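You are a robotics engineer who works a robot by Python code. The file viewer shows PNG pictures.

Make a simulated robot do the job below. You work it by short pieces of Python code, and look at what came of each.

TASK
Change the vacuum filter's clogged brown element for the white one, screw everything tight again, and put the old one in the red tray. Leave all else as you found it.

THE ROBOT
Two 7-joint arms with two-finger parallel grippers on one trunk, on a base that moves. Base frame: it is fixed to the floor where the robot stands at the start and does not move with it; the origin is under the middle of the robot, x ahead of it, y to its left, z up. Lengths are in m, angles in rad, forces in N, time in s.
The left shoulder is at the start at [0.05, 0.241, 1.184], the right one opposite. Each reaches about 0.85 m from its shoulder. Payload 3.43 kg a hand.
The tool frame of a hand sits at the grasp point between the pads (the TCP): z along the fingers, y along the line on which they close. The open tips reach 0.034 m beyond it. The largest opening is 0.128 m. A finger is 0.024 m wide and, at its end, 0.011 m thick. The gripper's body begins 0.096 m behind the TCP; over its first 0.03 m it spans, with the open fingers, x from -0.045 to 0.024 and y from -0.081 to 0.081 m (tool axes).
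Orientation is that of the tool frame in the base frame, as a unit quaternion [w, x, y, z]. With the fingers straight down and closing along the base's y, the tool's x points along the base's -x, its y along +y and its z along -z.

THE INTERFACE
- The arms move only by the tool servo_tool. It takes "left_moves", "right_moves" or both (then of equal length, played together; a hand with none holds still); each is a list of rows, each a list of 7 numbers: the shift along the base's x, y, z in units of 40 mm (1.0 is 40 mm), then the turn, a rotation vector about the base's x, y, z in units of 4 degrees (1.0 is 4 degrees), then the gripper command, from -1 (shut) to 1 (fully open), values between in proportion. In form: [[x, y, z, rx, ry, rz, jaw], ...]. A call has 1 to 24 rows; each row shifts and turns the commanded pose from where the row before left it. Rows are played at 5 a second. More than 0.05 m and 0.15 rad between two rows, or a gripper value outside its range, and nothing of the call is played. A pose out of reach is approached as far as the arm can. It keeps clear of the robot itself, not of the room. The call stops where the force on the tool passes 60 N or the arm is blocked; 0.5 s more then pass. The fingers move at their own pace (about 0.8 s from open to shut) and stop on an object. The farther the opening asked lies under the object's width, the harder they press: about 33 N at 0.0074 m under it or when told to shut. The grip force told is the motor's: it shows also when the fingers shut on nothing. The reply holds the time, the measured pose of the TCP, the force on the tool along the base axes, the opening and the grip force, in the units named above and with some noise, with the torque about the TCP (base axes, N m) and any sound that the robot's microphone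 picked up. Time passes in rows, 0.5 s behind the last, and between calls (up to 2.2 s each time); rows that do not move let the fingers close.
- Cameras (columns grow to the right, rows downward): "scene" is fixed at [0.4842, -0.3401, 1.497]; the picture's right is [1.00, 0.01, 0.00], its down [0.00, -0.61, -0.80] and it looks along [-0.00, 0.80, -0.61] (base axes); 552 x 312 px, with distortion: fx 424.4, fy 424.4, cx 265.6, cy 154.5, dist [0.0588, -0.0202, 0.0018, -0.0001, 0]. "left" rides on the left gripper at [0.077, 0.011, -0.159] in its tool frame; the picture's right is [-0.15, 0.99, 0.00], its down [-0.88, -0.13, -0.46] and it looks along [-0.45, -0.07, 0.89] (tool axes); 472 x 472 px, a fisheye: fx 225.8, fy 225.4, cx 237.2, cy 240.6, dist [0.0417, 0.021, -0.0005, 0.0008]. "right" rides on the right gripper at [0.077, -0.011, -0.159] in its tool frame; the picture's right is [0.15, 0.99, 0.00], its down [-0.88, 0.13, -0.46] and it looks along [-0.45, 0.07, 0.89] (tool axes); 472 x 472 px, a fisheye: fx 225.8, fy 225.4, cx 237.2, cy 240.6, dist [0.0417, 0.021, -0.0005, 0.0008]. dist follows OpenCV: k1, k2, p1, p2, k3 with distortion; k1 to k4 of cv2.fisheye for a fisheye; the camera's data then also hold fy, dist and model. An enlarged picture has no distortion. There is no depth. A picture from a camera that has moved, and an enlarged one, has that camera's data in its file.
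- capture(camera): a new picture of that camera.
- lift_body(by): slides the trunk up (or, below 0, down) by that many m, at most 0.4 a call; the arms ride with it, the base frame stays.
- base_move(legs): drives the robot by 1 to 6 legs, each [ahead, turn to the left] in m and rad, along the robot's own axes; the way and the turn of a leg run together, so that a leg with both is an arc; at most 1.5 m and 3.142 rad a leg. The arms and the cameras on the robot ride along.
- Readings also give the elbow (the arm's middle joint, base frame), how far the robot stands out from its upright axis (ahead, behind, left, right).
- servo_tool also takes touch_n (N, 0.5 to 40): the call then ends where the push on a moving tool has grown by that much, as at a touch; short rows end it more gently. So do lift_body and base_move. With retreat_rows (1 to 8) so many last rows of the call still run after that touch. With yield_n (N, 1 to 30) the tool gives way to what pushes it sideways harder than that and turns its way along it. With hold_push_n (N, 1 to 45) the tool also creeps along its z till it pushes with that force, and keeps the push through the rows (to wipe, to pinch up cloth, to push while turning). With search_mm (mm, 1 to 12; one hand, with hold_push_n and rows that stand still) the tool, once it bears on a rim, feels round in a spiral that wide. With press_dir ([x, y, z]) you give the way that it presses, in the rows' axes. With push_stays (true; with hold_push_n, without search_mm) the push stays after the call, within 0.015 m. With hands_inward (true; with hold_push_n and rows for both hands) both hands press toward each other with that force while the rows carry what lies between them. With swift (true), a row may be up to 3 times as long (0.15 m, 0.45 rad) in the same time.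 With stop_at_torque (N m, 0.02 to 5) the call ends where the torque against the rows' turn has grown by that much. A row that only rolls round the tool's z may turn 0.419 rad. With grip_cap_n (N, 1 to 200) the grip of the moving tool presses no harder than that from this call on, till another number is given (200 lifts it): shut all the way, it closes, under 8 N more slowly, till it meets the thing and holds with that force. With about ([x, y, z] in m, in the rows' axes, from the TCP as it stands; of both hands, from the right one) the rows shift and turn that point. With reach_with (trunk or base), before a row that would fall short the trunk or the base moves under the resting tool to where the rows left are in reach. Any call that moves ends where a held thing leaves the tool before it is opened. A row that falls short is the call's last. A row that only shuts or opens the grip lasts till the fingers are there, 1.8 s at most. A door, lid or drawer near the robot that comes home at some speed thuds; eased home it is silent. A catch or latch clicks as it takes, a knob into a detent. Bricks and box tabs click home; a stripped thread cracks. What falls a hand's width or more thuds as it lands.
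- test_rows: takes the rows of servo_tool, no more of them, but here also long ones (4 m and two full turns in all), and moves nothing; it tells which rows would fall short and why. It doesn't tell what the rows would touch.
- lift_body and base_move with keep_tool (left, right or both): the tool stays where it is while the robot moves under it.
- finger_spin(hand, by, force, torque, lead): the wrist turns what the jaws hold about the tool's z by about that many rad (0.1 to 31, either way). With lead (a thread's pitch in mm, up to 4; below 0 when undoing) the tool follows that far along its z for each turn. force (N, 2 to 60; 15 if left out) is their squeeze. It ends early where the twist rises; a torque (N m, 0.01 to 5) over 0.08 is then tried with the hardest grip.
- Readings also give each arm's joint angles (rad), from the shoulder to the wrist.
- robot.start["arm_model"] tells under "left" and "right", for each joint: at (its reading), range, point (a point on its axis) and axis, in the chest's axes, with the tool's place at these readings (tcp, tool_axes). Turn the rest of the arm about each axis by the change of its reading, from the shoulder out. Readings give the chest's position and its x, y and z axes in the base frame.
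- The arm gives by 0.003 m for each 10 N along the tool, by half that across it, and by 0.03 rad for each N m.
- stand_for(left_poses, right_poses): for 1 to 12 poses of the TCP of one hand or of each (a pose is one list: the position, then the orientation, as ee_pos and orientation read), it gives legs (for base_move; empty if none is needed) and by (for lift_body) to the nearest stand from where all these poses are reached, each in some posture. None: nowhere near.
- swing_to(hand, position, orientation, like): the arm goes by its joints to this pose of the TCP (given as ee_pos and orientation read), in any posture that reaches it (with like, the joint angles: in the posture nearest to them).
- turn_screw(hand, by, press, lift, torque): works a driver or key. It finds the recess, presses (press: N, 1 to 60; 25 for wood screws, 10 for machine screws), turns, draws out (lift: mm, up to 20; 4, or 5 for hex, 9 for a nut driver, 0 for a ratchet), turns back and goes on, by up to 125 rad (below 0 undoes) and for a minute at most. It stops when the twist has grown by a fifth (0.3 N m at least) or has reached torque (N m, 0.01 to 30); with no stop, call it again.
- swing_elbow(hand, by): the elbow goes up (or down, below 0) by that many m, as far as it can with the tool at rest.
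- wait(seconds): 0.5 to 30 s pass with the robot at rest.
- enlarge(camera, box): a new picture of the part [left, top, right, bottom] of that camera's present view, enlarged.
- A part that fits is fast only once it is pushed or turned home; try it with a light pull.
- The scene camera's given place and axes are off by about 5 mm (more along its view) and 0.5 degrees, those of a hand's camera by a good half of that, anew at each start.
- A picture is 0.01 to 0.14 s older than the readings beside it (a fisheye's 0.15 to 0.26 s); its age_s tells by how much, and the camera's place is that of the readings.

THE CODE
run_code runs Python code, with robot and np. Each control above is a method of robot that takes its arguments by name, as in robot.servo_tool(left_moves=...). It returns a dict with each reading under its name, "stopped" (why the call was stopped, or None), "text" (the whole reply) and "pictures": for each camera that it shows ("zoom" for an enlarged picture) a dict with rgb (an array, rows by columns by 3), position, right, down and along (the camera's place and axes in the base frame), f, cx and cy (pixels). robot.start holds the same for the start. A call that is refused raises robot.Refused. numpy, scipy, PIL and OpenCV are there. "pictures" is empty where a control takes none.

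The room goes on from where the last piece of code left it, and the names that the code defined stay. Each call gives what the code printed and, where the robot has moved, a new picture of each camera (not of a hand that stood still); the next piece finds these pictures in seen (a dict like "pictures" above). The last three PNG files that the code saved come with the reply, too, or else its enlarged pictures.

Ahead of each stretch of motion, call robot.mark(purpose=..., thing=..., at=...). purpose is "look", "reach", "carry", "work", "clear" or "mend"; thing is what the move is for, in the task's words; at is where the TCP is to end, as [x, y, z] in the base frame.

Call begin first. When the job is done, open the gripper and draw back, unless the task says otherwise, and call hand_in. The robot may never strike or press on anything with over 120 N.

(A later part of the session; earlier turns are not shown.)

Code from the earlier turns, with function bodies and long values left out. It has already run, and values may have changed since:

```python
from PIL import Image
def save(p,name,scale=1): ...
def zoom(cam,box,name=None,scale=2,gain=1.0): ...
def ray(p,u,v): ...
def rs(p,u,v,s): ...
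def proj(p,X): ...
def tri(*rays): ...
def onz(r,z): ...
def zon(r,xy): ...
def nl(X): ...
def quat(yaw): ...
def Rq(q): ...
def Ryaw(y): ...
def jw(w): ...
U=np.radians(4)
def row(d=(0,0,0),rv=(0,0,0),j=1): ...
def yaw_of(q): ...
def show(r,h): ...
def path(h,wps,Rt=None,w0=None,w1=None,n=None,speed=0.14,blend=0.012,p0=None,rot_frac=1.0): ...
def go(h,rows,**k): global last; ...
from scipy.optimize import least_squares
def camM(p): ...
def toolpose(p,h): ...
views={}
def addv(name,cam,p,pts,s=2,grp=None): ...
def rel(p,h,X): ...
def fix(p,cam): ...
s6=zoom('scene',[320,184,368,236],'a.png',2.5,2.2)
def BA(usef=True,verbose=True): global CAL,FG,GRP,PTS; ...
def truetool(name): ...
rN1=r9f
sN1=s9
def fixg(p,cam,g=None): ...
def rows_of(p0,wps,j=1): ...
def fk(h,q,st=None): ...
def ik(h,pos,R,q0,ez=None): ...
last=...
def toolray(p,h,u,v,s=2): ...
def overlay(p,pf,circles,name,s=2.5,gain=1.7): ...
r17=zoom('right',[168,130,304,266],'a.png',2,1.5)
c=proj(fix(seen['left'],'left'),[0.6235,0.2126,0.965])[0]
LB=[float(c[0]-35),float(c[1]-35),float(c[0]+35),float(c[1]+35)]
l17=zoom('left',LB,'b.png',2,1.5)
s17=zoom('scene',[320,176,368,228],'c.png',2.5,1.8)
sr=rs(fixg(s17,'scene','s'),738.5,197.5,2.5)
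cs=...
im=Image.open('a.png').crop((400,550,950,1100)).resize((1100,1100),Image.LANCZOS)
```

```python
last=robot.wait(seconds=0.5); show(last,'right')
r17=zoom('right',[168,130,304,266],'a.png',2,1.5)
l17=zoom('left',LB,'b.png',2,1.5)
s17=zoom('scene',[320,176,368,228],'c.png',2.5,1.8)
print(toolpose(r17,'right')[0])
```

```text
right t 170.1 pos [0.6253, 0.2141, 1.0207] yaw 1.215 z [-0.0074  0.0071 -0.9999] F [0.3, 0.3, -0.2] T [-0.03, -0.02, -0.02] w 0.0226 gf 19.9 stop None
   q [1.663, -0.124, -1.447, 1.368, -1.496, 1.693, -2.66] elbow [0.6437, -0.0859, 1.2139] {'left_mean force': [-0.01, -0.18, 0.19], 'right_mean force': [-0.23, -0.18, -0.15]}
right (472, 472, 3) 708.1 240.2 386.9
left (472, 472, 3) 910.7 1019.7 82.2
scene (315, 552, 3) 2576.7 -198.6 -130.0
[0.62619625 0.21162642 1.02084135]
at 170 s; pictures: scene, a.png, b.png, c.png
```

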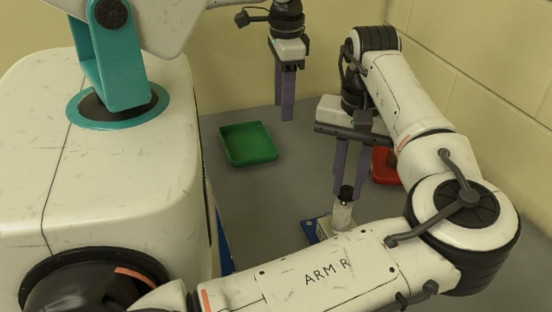

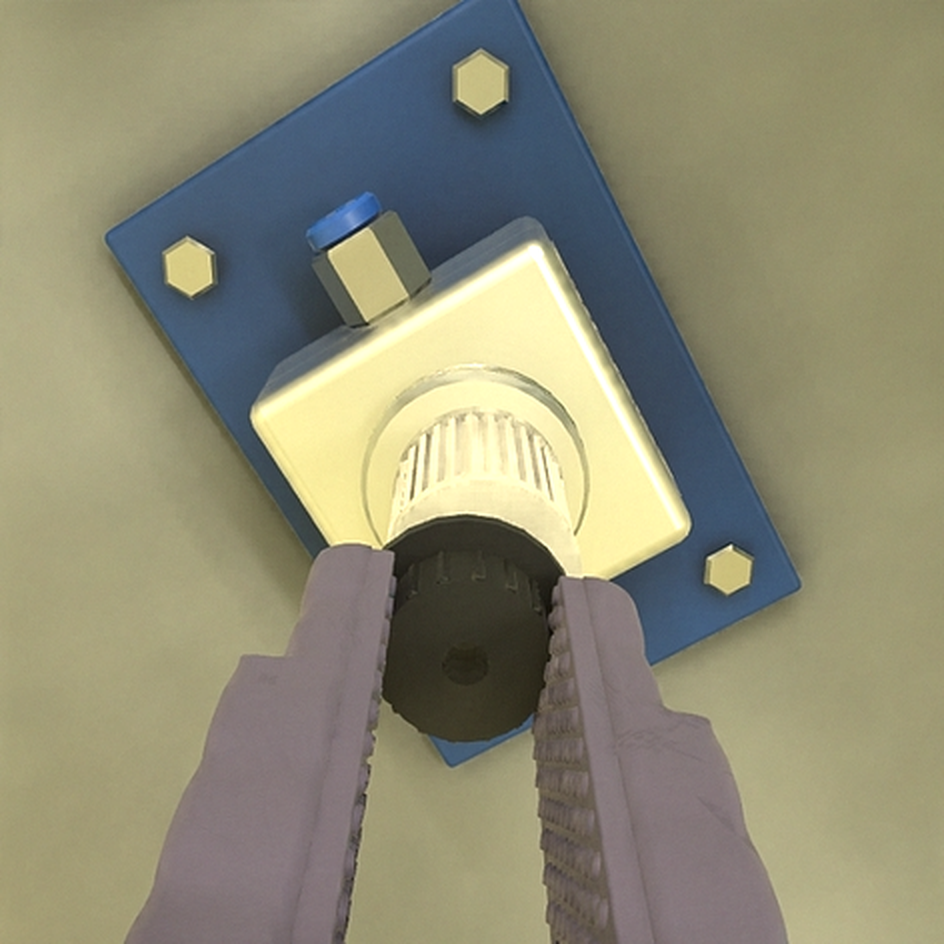

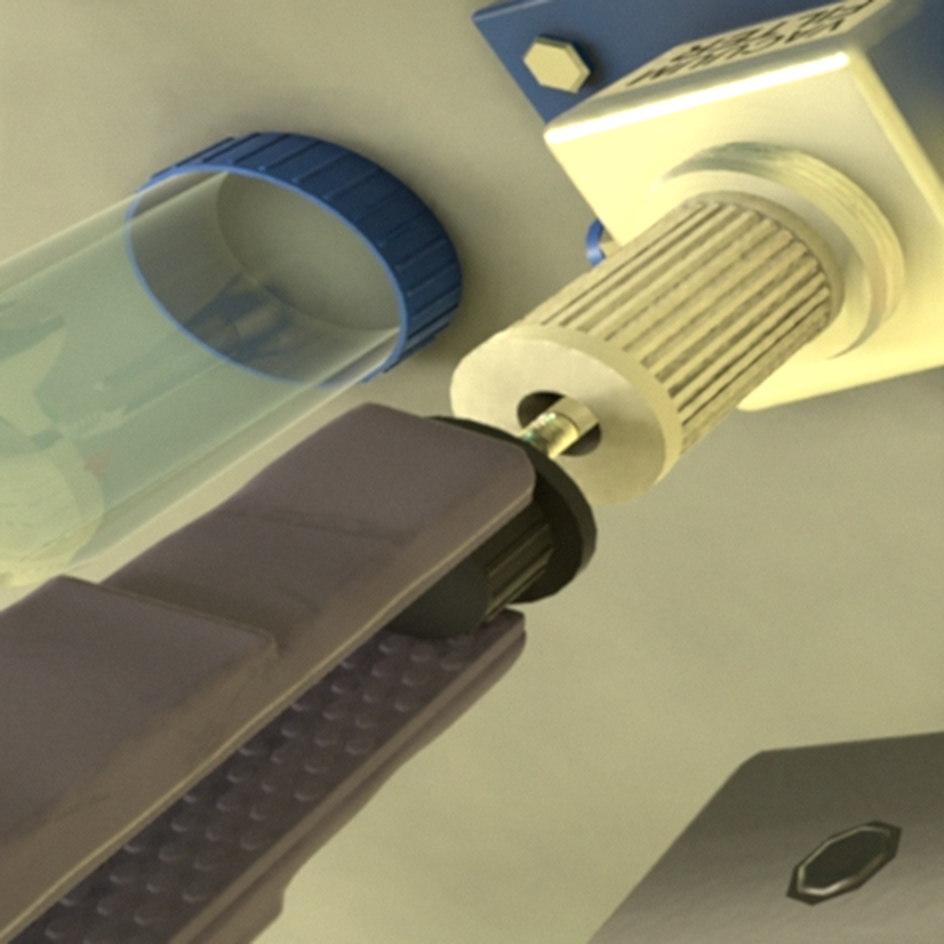

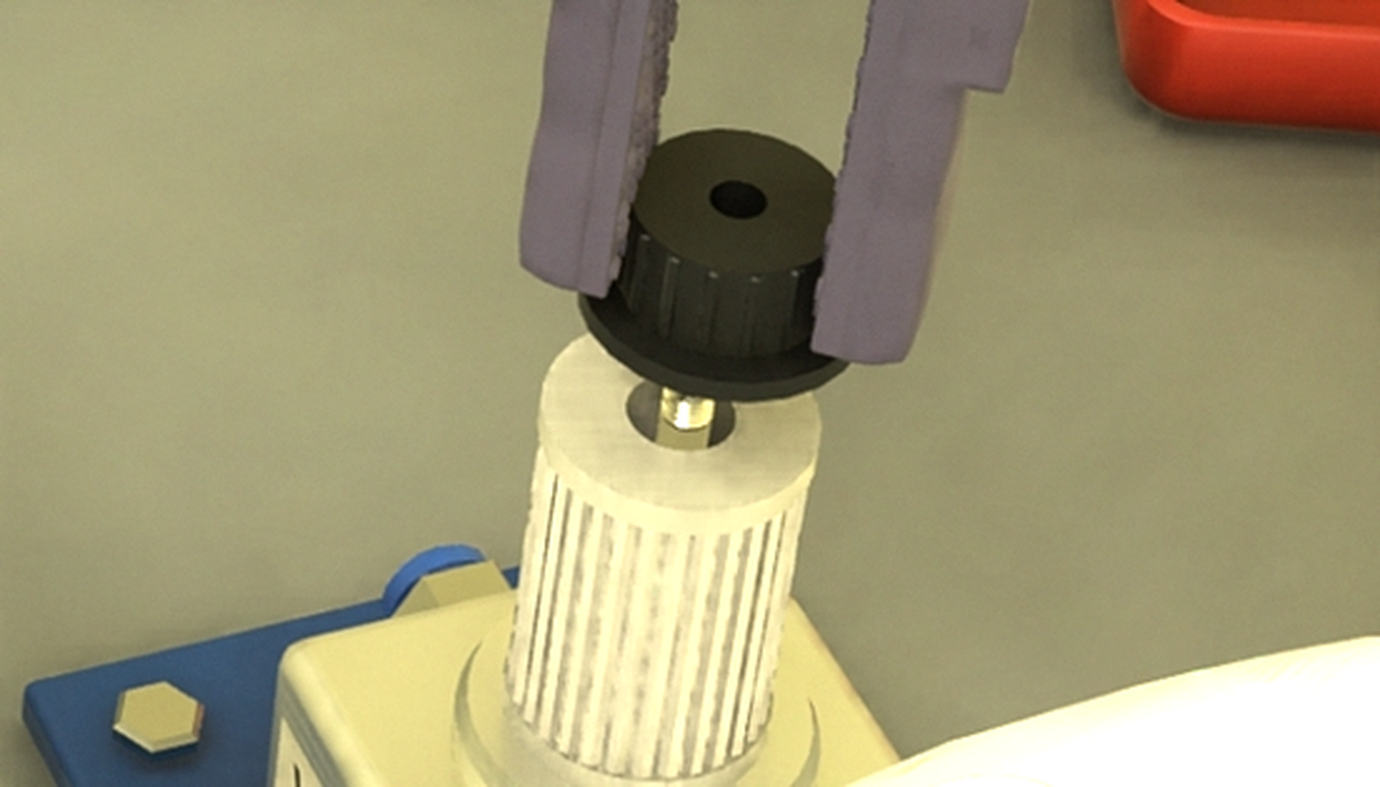

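```python
addv('r17','right',r17,dict(B=(481,82.5),C=(190,267),A=(728.5,569.5),M=(465.5,664)),2,'r17')
addv('s17','scene',s17,dict(M=(738.5,199)),2.5,'s')
views.pop('l17');views.pop('l15')
BA(verbose=False)
d=truetool('rN1')[0]-truetool('r17')[0]; print(d,PTS['M0']-PTS['M'],PTS['T']-PTS['M'])
d=(d+PTS['M0']-PTS['M'])/2
JN=jw(0.0175)
go('right',[row([d[0]*.6,d[1]*.6,-0.003],j=JN),row([d[0]*.4,d[1]*.4,-0.003],j=JN)]+[row(j=JN)]*4)
r18=zoom('right',[168,130,304,266],'a.png',2,1.5)
s18=zoom('scene',[320,176,368,228],'c.png',2.5,1.8)
```

```text
[-0.00259571 -0.00021111 -0.00874993] [-0.00269196 -0.00063676 -0.00767103] [-0.00239844 -0.00100118 -0.02186186]
right t 171.3 pos [0.6233, 0.213, 1.015] yaw 1.215 z [-0.0079  0.0043 -1.    ] F [0.5, -1.0, -0.9] T [0.01, -0.01, 0.01] w 0.0226 gf 19.1 stop None
   q [1.655, -0.124, -1.454, 1.381, -1.501, 1.684, -2.651] elbow [0.644, -0.0874, 1.2142] {'left_mean force': [0.19, -0.18, -0.21], 'right_mean force': [-0.14, -0.37, -0.08], "right joints allow a turn about the tool's z of": [5.76, -0.349]}
right (472, 472, 3) 708.1 240.2 386.9
scene (315, 552, 3) 2576.7 -198.6 -130.0
at 171 s; pictures: scene, right, a.png, c.png
```

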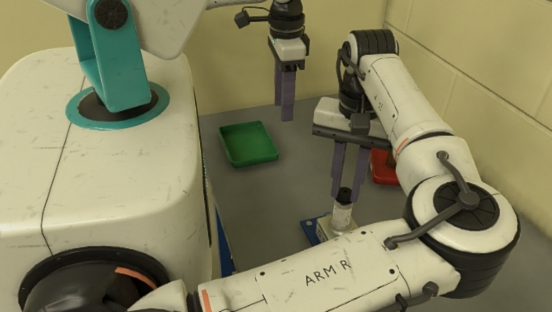

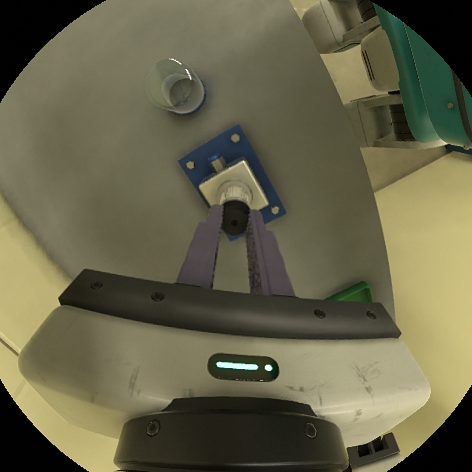

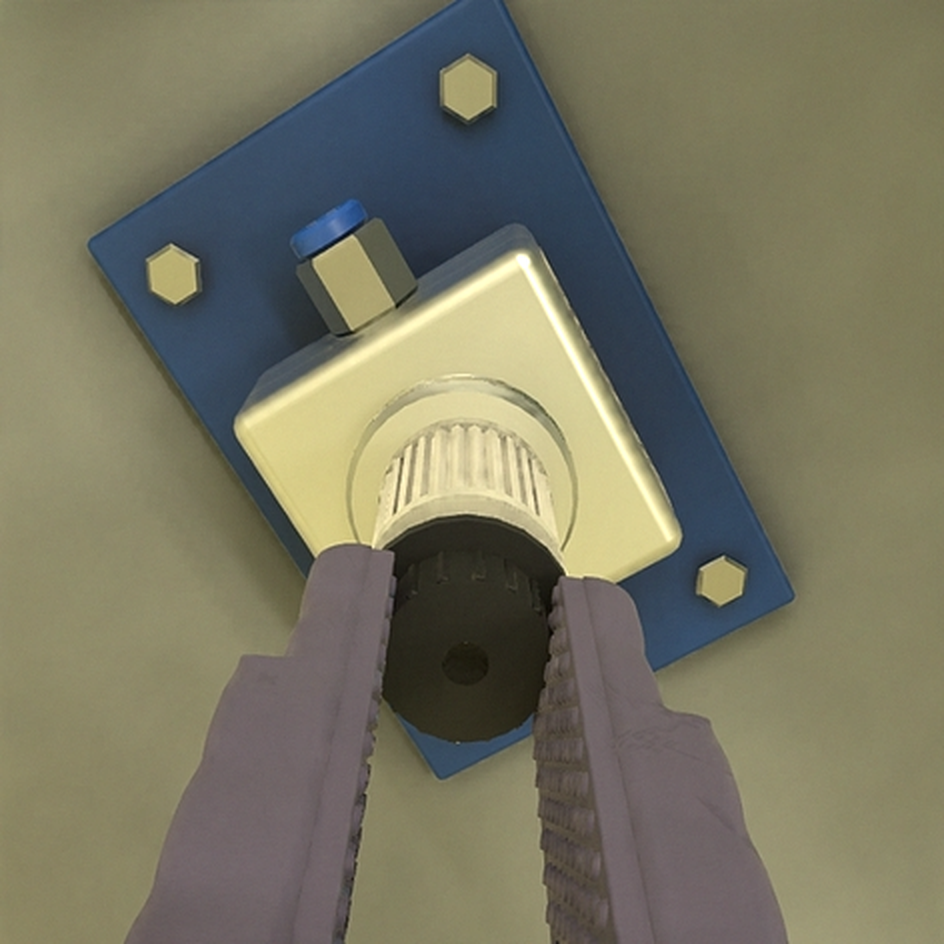

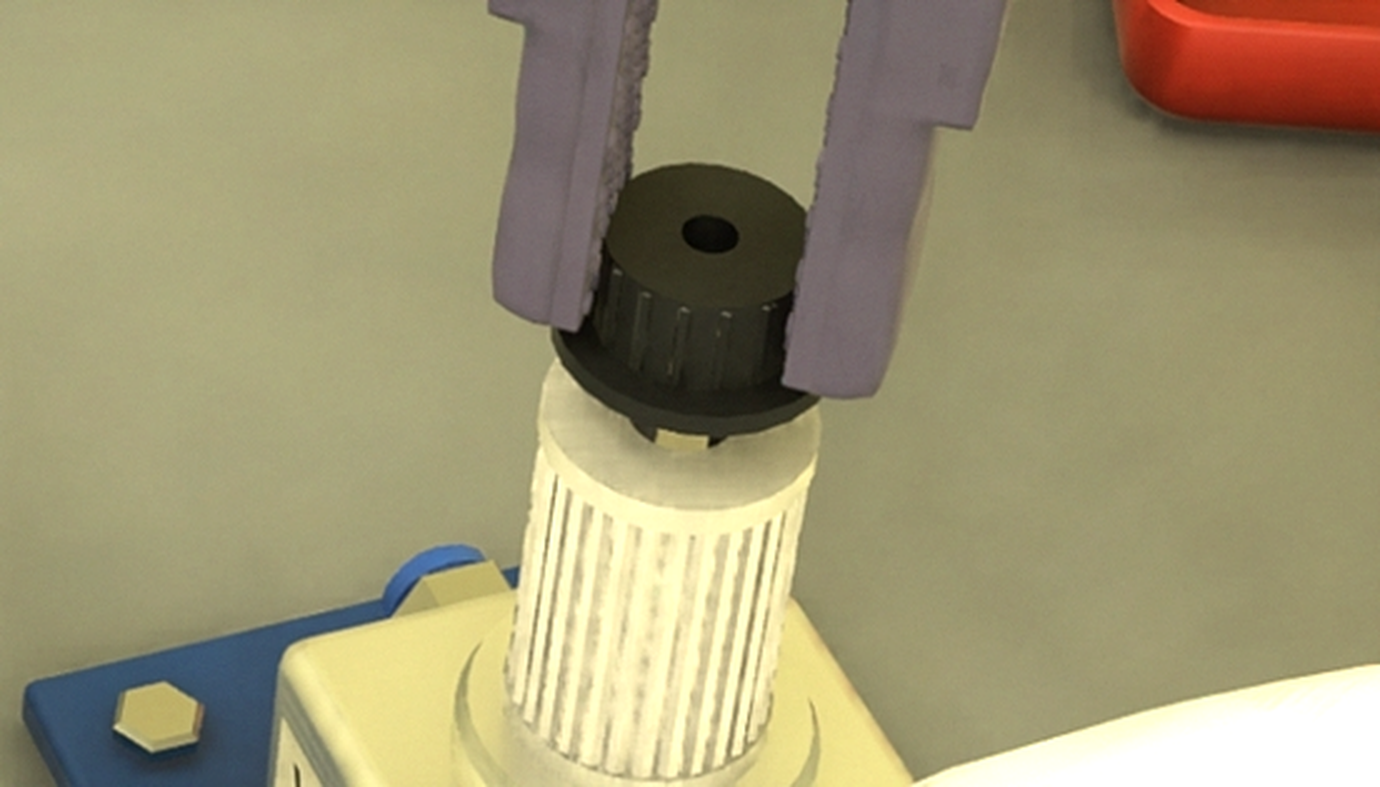

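```python
go('right',[row([0,0,-0.0015],j=JN)]*9,touch_n=3)
r19=zoom('right',[168,130,304,266],'a.png',2,1.5)
s19=zoom('scene',[320,176,368,228],'c.png',2.5,1.8)
```

```text
right t 173.1 pos [0.6225, 0.2136, 1.0085] yaw 1.215 z [-0.0062  0.0054 -1.    ] F [1.8, -0.1, -0.6] T [0.01, -0.1, 0.01] w 0.0226 gf 19.0 stop stopped in row 7 (right hand): the force on the tool changed by as much as was asked; the commanded pose now lies on the row's line, as far along as the tool got
   q [1.644, -0.12, -1.464, 1.389, -1.511, 1.674, -2.646] elbow [0.6469, -0.0858, 1.2127] {"right joints allow a turn about the tool's z of": [5.76, -0.349], 'stopped in row 7 (right hand)': "the force on the tool changed by as much as was asked; the commanded pose now lies on the row's line, as far along as the tool got"}
right (472, 472, 3) 708.1 240.2 386.9
scene (315, 552, 3) 2576.7 -198.6 -130.0
at 173 s; pictures: scene, right, a.png, c.png
```

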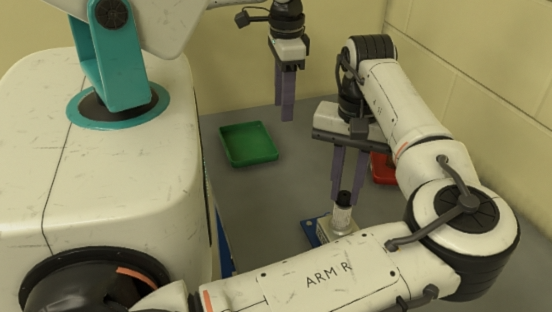

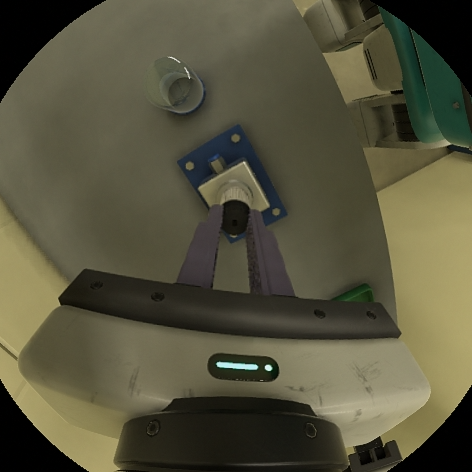

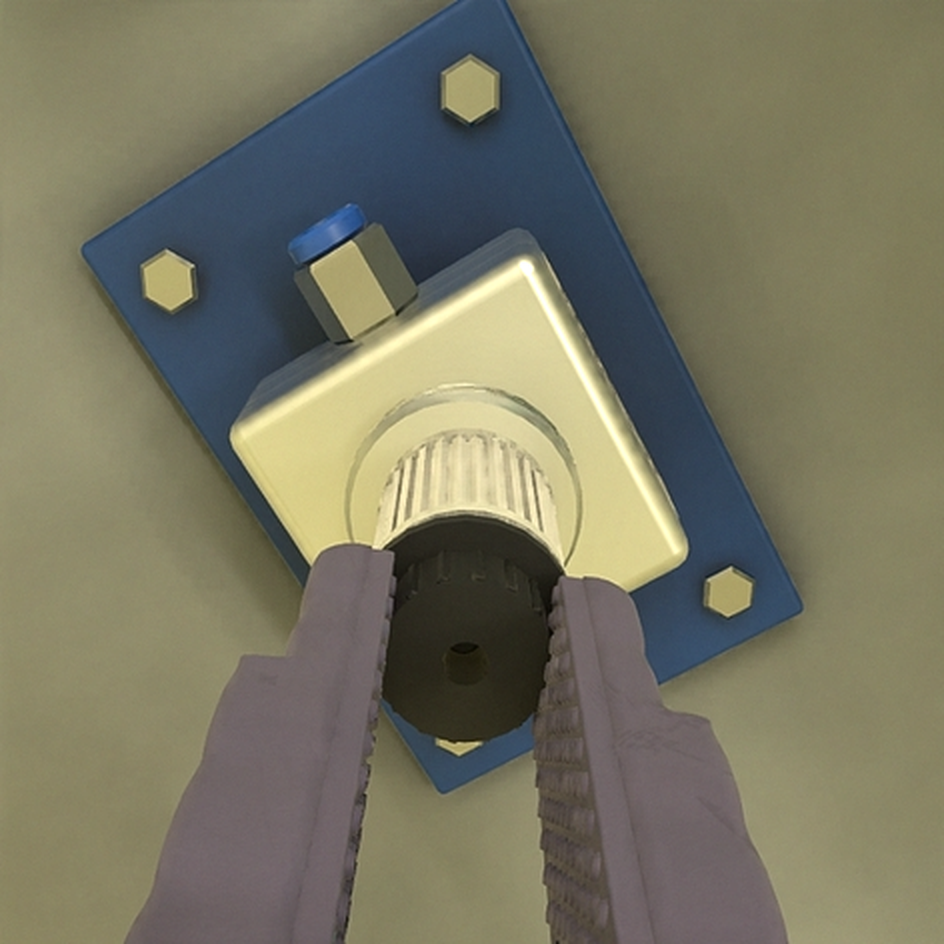

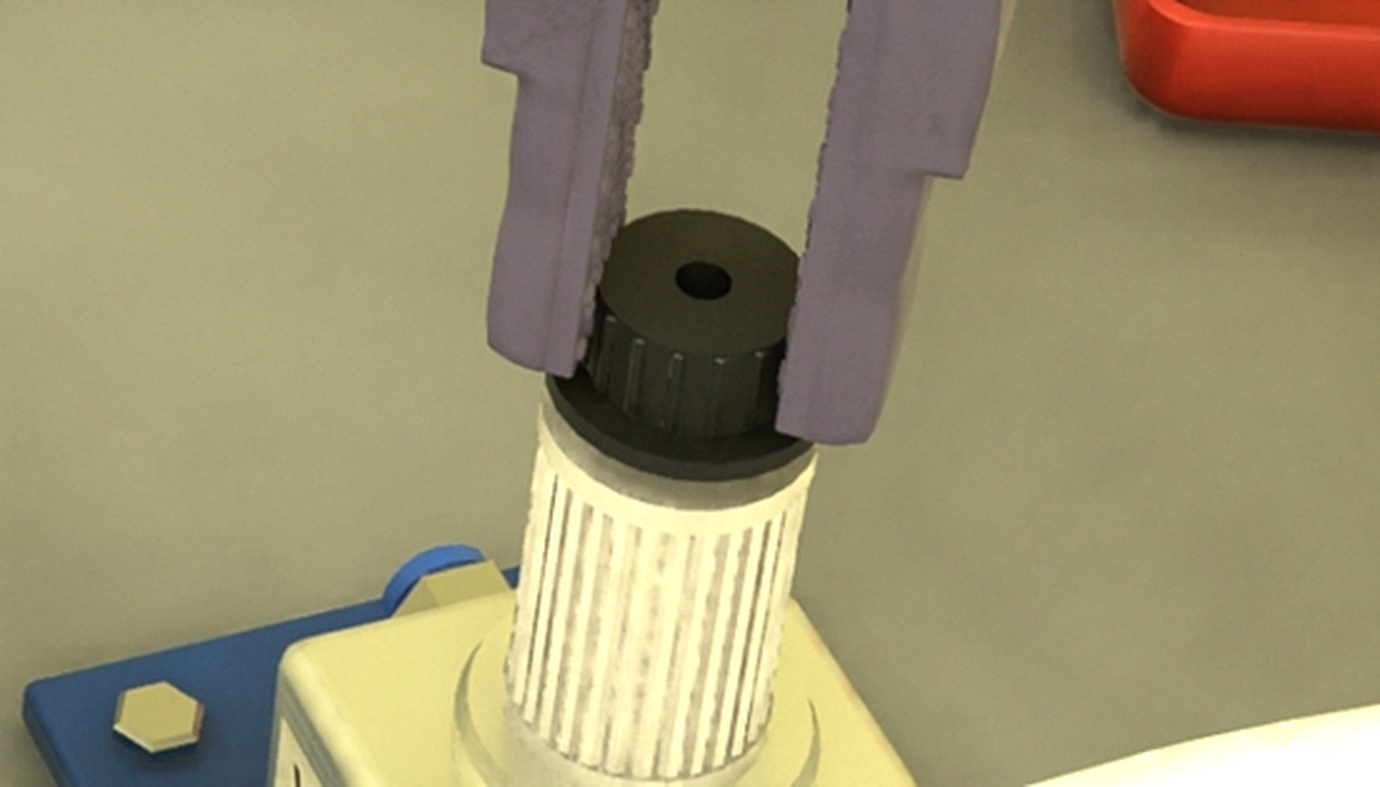

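```python
robot.mark(purpose='work',thing="nut on the white element",at=[0.6233,0.213,1.002])
go('right',[row([0.0004,0,-0.0012],j=JN)])
last=robot.finger_spin(hand='right',by=31,force=20,torque=0.25,lead=1.2)
show(last,'right'); print(last['text'][-400:])
r20=zoom('right',[168,130,304,266],'a.png',2,1.5)
l20=zoom('left',LB,'b.png',2,1.5)
s20=zoom('scene',[320,176,368,228],'c.png',2.5,1.8)
```

```text
right t 173.7 pos [0.6229, 0.2129, 1.0063] yaw 1.215 z [-0.0062  0.0054 -1.    ] F [2.8, 0.7, -0.7] T [0.02, -0.16, 0.01] w 0.0225 gf 19.7 stop None
   q [1.642, -0.12, -1.466, 1.389, -1.513, 1.67, -2.646] elbow [0.6469, -0.0858, 1.2127] {"right joints allow a turn about the tool's z of": [5.76, -0.349]}
right t 234.2 pos [0.6232, 0.2127, 1.0027] yaw -1.317 z [-0.0067  0.0077 -0.9999] F [0.0, -0.3, -0.2] T [0.02, 0.03, 0.01] w 0.0357 gf 0.1 stop the twist at the wrist rose to the torque asked for
   q [1.689, -0.119, -1.532, 1.386, -1.452, 1.607, -0.124] elbow [0.6437, -0.0872, 1.2246] {'left_mean force': [0.01, -0.08, -0.07], 'right_mean force': [0.0, -0.11, 0.01], 'fingers rolled': 25.499, 'strokes': 10}
2, 1.607, -0.124]
right_elbow: [0.6437, -0.0872, 1.2246]
trunk travel left (down, up): [-0.357, 0.044]
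robot x, y, heading: [0.261, 0.0264, 0.191]
stands out: [0.457, 0.28, 0.609, 0.297]
chest position: [0.2635, 0.0271, 1.1876]
chest axes: [[0.9815, 0.1914, 0.0], [-0.1914, 0.9815, 0.0], [0.0, 0.0, 1.0]]
fingers rolled: 25.499
strokes: 10
stopped: the twist at the wrist rose to the torque asked for
right (472, 472, 3) 708.1 240.2 386.9
left (472, 472, 3) 910.7 1019.7 82.2
scene (315, 552, 3) 2576.7 -198.6 -130.0
at 234 s; pictures: scene, right, a.png, b.png, c.png
```

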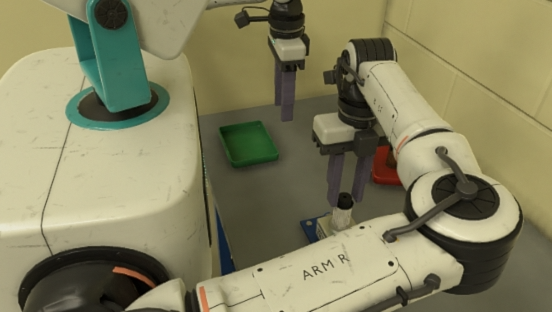

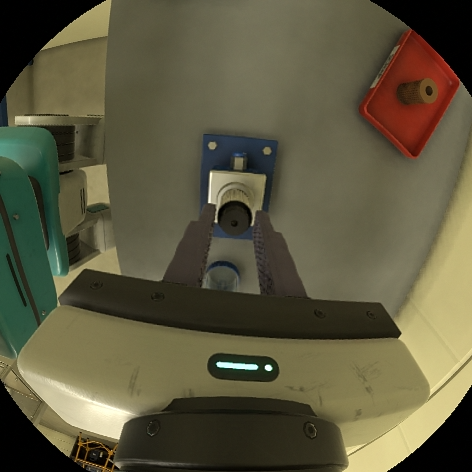

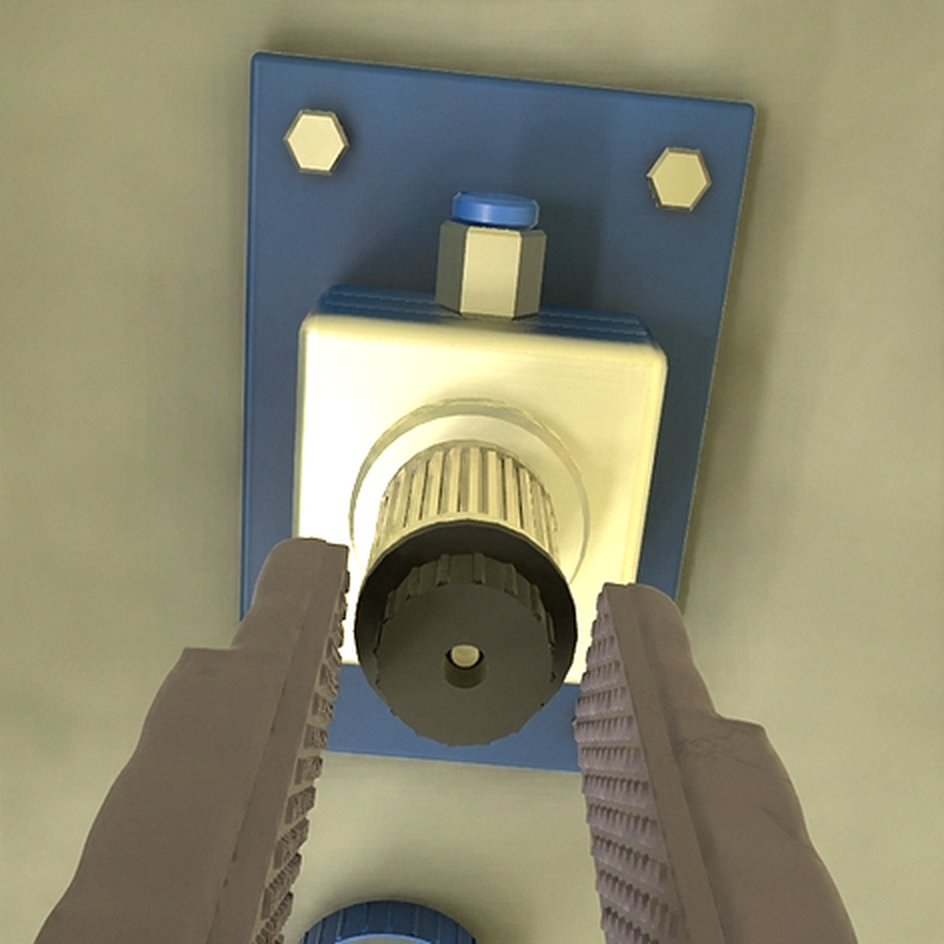

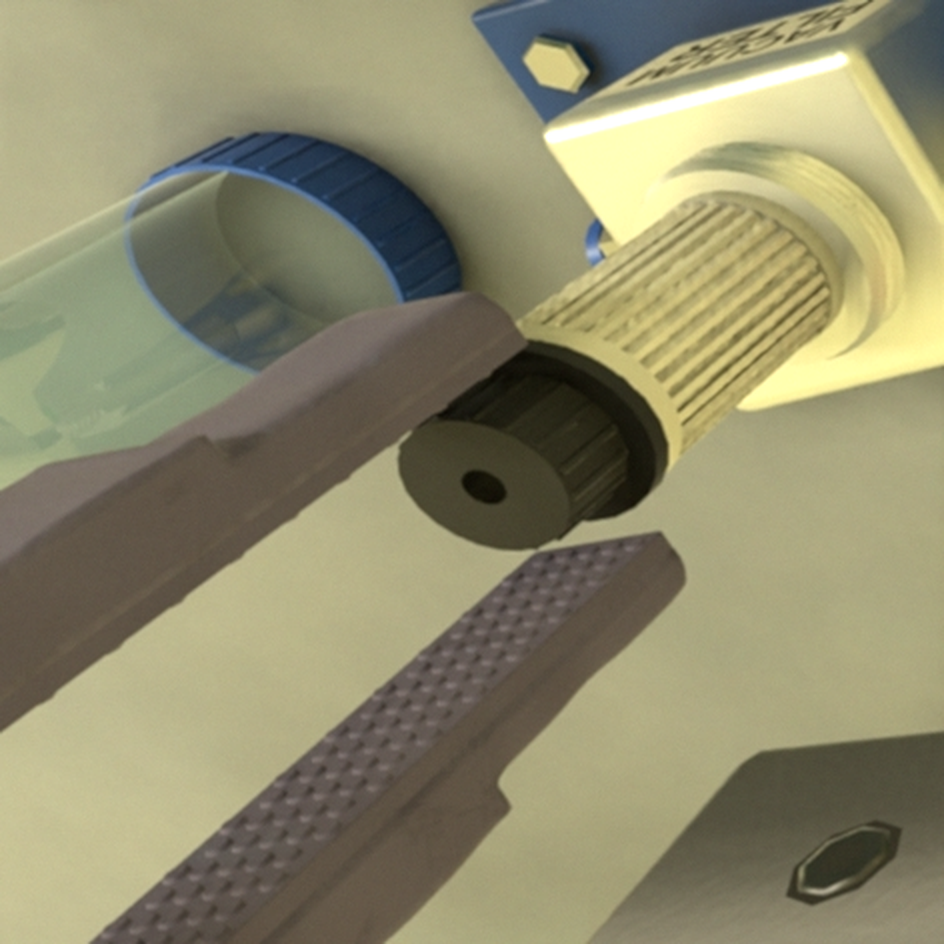

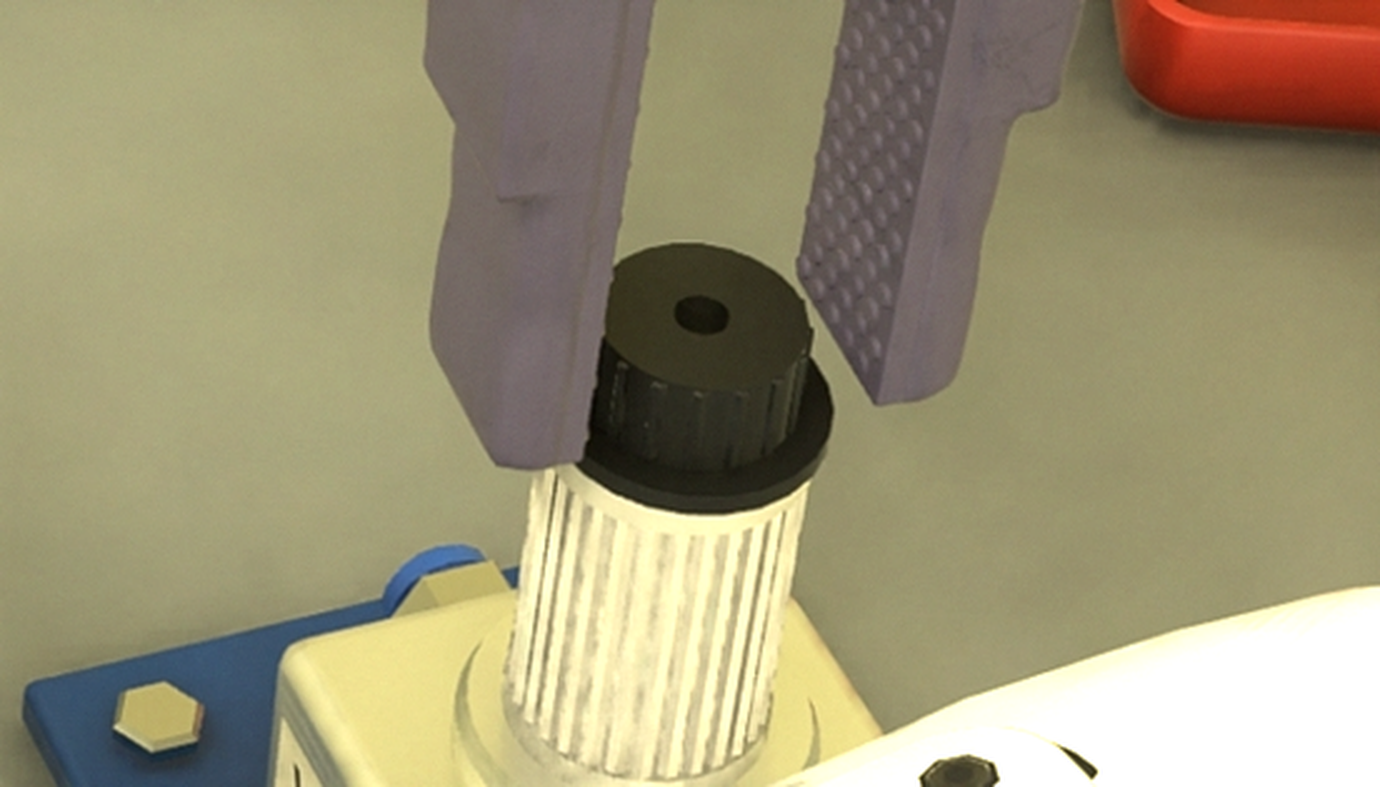

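```python
from scipy.ndimage import map_coordinates, gaussian_filter
def shiftfit(a,b,box):
    A=gaussian_filter(a['rgb'].astype(float).mean(2),0.7);B=gaussian_filter(b['rgb'].astype(float).mean(2),0.7)
    yy,xx=np.mgrid[box[1]:box[3],box[0]:box[2]]
    def f(x): return (map_coordinates(B,[yy+x[1],xx+x[0]],order=3)*x[2]+x[3]-A[yy,xx]).ravel()
    s=least_squares(f,[0.01,0.01,1,0]); return s.x.round(3),round(float(np.std(s.fun)),2)
s21=zoom('scene',[320,184,368,236])
print('hole',shiftfit(s6,s21,[266,66,296,90]))
print('top edge',shiftfit(s6,s21,[252,44,312,64]))
print('bolt',shiftfit(s6,s21,[40,218,90,260]))
print('tray',shiftfit(s6,s21,[5,215,40,250]))
im=np.hstack([s6['rgb'][35:185,205:345],s21['rgb'][35:185,205:345]]).astype(float)
Image.fromarray(np.clip(im*4,0,255).astype(np.uint8)).resize((1400,750),Image.LANCZOS).save('a.png')
```

```text
scene (315, 552, 3) 2576.7 -198.4 -178.3
hole (array([ 0.021,  0.145,  1.579, -6.146]), 1.38)
top edge (array([-0.087,  0.079,  0.869, 12.773]), 1.02)
bolt (array([-0.005, -0.006,  1.045, -0.561]), 0.94)
tray (array([ 0.062, -0.029,  1.06 , -1.577]), 0.71)
at 234 s; pictures: a.png
```

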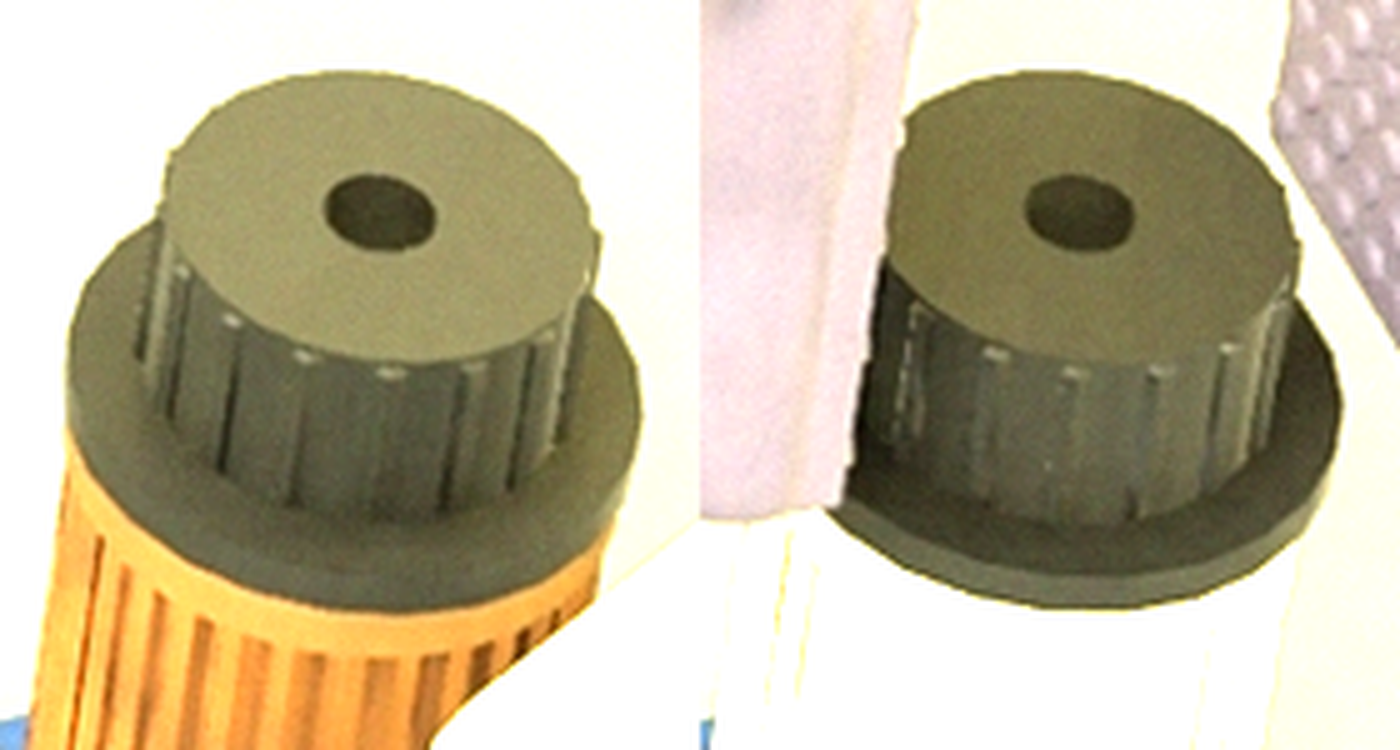

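```python
robot.mark(purpose='reach',thing="vacuum filter's bowl",at=[0.6596,0.069,0.907])
p=np.array(last['right_ee_pos'])
n=20
rows=path('right',[[p[0],p[1],1.035],[0.652,0.10,1.02],[0.6596,0.069,0.985],[0.6596,0.069,0.907]],None,0.076,0.076,n=n,blend=0.008)
wts=np.array([.5]+[1]*13+[.8,.4]+[0]*4);wts/=wts.sum()
dy=0.749-yaw_of(last['right_orientation'])
tilt=np.cross(Rq(last['right_orientation']).as_matrix()[:,2],[0,0,-1.])
for i,rw in enumerate(rows):
    rw[5]=dy*wts[i]/U; rw[6]=jw(np.interp(i,[0,7],[0.044,0.076]))
rows[0][3]+=0.7*tilt[0]/U; rows[0][4]+=0.7*tilt[1]/U
print(np.round(p+np.cumsum(np.array(rows)[:,:3],0)*0.04,3)[[0,2,4,6,13,14,15,16]],np.abs(dy*wts).max())
go('right',rows+[row(j=jw(0.076))]*4)
r22=zoom('right',[150,140,320,310],'a.png',2,1.4)
```

```text
[[0.623 0.213 1.008]
 [0.623 0.212 1.025]
 [0.627 0.196 1.033]
 [0.635 0.165 1.029]
 [0.66  0.069 0.972]
 [0.66  0.069 0.956]
 [0.66  0.069 0.942]
 [0.66  0.069 0.93 ]] 0.14054280629201846
right t 239.1 pos [0.6601, 0.0712, 0.9068] yaw 0.752 z [-0.0041 -0.0059 -1.    ] F [-0.3, -0.2, 0.7] T [0.01, 0.03, -0.01] w 0.0764 gf 0.1 stop None
   q [1.461, 0.344, -1.585, 1.803, -1.677, 1.55, -2.241] elbow [0.6667, -0.2289, 1.153] {'left_mean force': [0.1, -0.21, -0.16], 'right_mean force': [0.02, -0.01, -0.43], "right joints allow a turn about the tool's z of": [5.411, -0.698]}
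right (472, 472, 3) 565.2 242.5 282.3
at 239 s; pictures: scene, right, a.png
```

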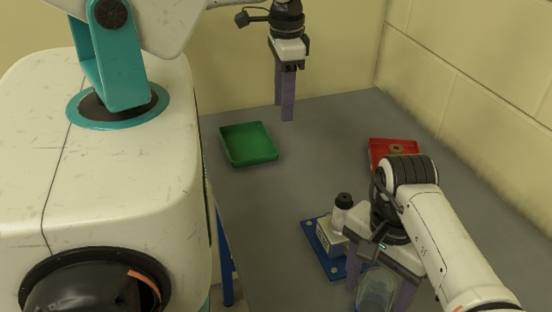

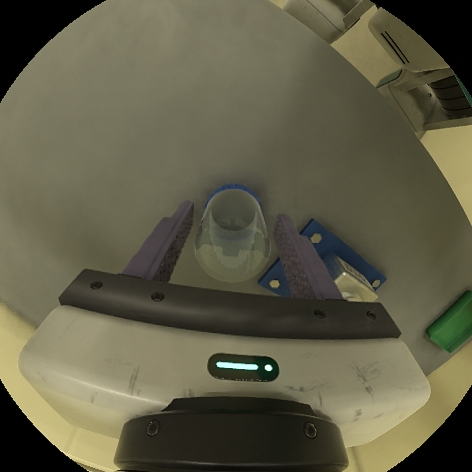

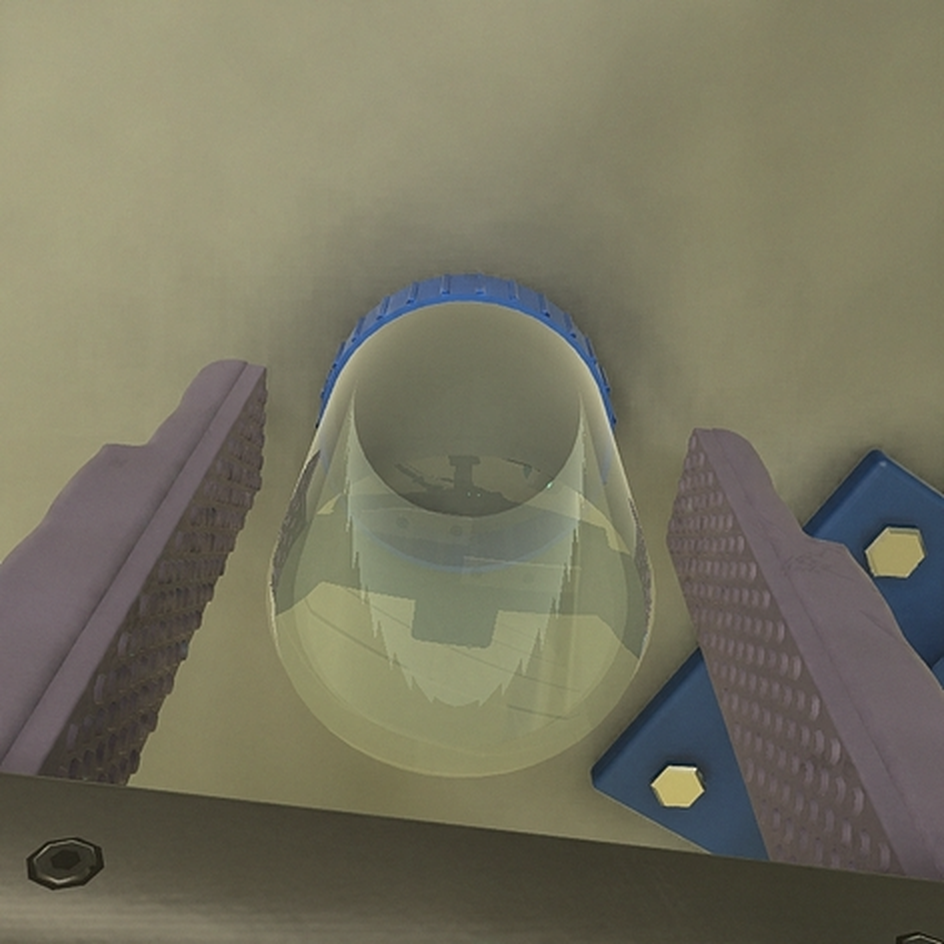

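```python
JB=jw(0.04)
go('right',[row([0.0004,-0.0012,0],j=jw(0.068)),row(j=jw(0.06)),row(j=jw(0.054)),row(j=jw(0.046)),row(j=JB),row(j=JB),row(j=JB)])
stB4=last
r23=zoom('right',[150,140,320,310],'c.png',2,1.4)
assert 0.05<last['right_grip_width']<0.056
robot.mark(purpose='carry',thing="vacuum filter's bowl",at=[0.6232,0.2127,0.964])
p=np.array(last['right_ee_pos'])
go('right',path('right',[[p[0],p[1],0.99],[0.645,0.125,1.058],[0.6232,0.2127,1.062],[0.6232,0.2127,1.04]],None,0.04,0.04,n=13,blend=0.008)+[row(j=JB)]*2)
p=np.array(last['right_ee_pos'])
if np.linalg.norm(p[:2]-[0.6232,0.2127])<0.004 and not last['stopped']:
    go('right',path('right',[[0.6232,0.2127,0.974]],None,0.04,0.04,n=7)+[row(j=JB)]*4)
r24=zoom('right',[150,140,320,310],'a.png',2,1.4)
l24=zoom('left',[LB[0]+15,LB[1]-15,LB[2]+15,LB[3]-15],'b.png',2,1.3)
```

```text
right t 240.8 pos [0.6605, 0.0698, 0.9069] yaw 0.752 z [-0.0041 -0.0059 -1.    ] F [-0.1, -0.3, 0.1] T [0.0, -0.03, -0.01] w 0.0532 gf 31.9 stop None
   q [1.461, 0.347, -1.583, 1.801, -1.677, 1.548, -2.244] elbow [0.661, -0.2296, 1.1542] {'left_mean force': [-0.12, 0.06, -0.07], 'right_mean force': [-0.16, 0.11, 0.0], "right joints allow a turn about the tool's z of": [5.411, -0.698]}
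right (472, 472, 3) 565.2 242.5 282.3
right t 243.9 pos [0.6249, 0.2132, 1.0411] yaw 0.752 z [-0.0041 -0.0059 -1.    ] F [-0.5, 0.2, -0.5] T [0.0, 0.01, 0.02] w 0.0532 gf 31.9 stop None
   q [1.709, -0.138, -1.431, 1.344, -1.457, 1.721, -2.201] elbow [0.6402, -0.081, 1.2317] {'left_mean force': [-0.28, -0.54, -0.47], 'right_mean force': [-0.37, -0.22, -0.6], "right joints allow a turn about the tool's z of": [5.411, -0.698]}
right t 246.2 pos [0.6217, 0.2106, 0.9712] yaw 0.752 z [-0.0041 -0.0059 -1.    ] F [-0.1, -0.1, 0.4] T [-0.02, 0.01, -0.02] w 0.0532 gf 32.1 stop None
   q [1.599, -0.119, -1.529, 1.405, -1.543, 1.618, -2.176] elbow [0.6489, -0.086, 1.1963] {'left_mean force': [-0.04, 0.14, -0.05], 'right_mean force': [-0.02, -0.19, -0.78], "right joints allow a turn about the tool's z of": [5.236, -0.698]}
right (472, 472, 3) 565.2 242.5 282.3
left (472, 472, 3) 1017.0 998.9 156.2
at 246 s; pictures: scene, right, c.png, a.png, b.png
```

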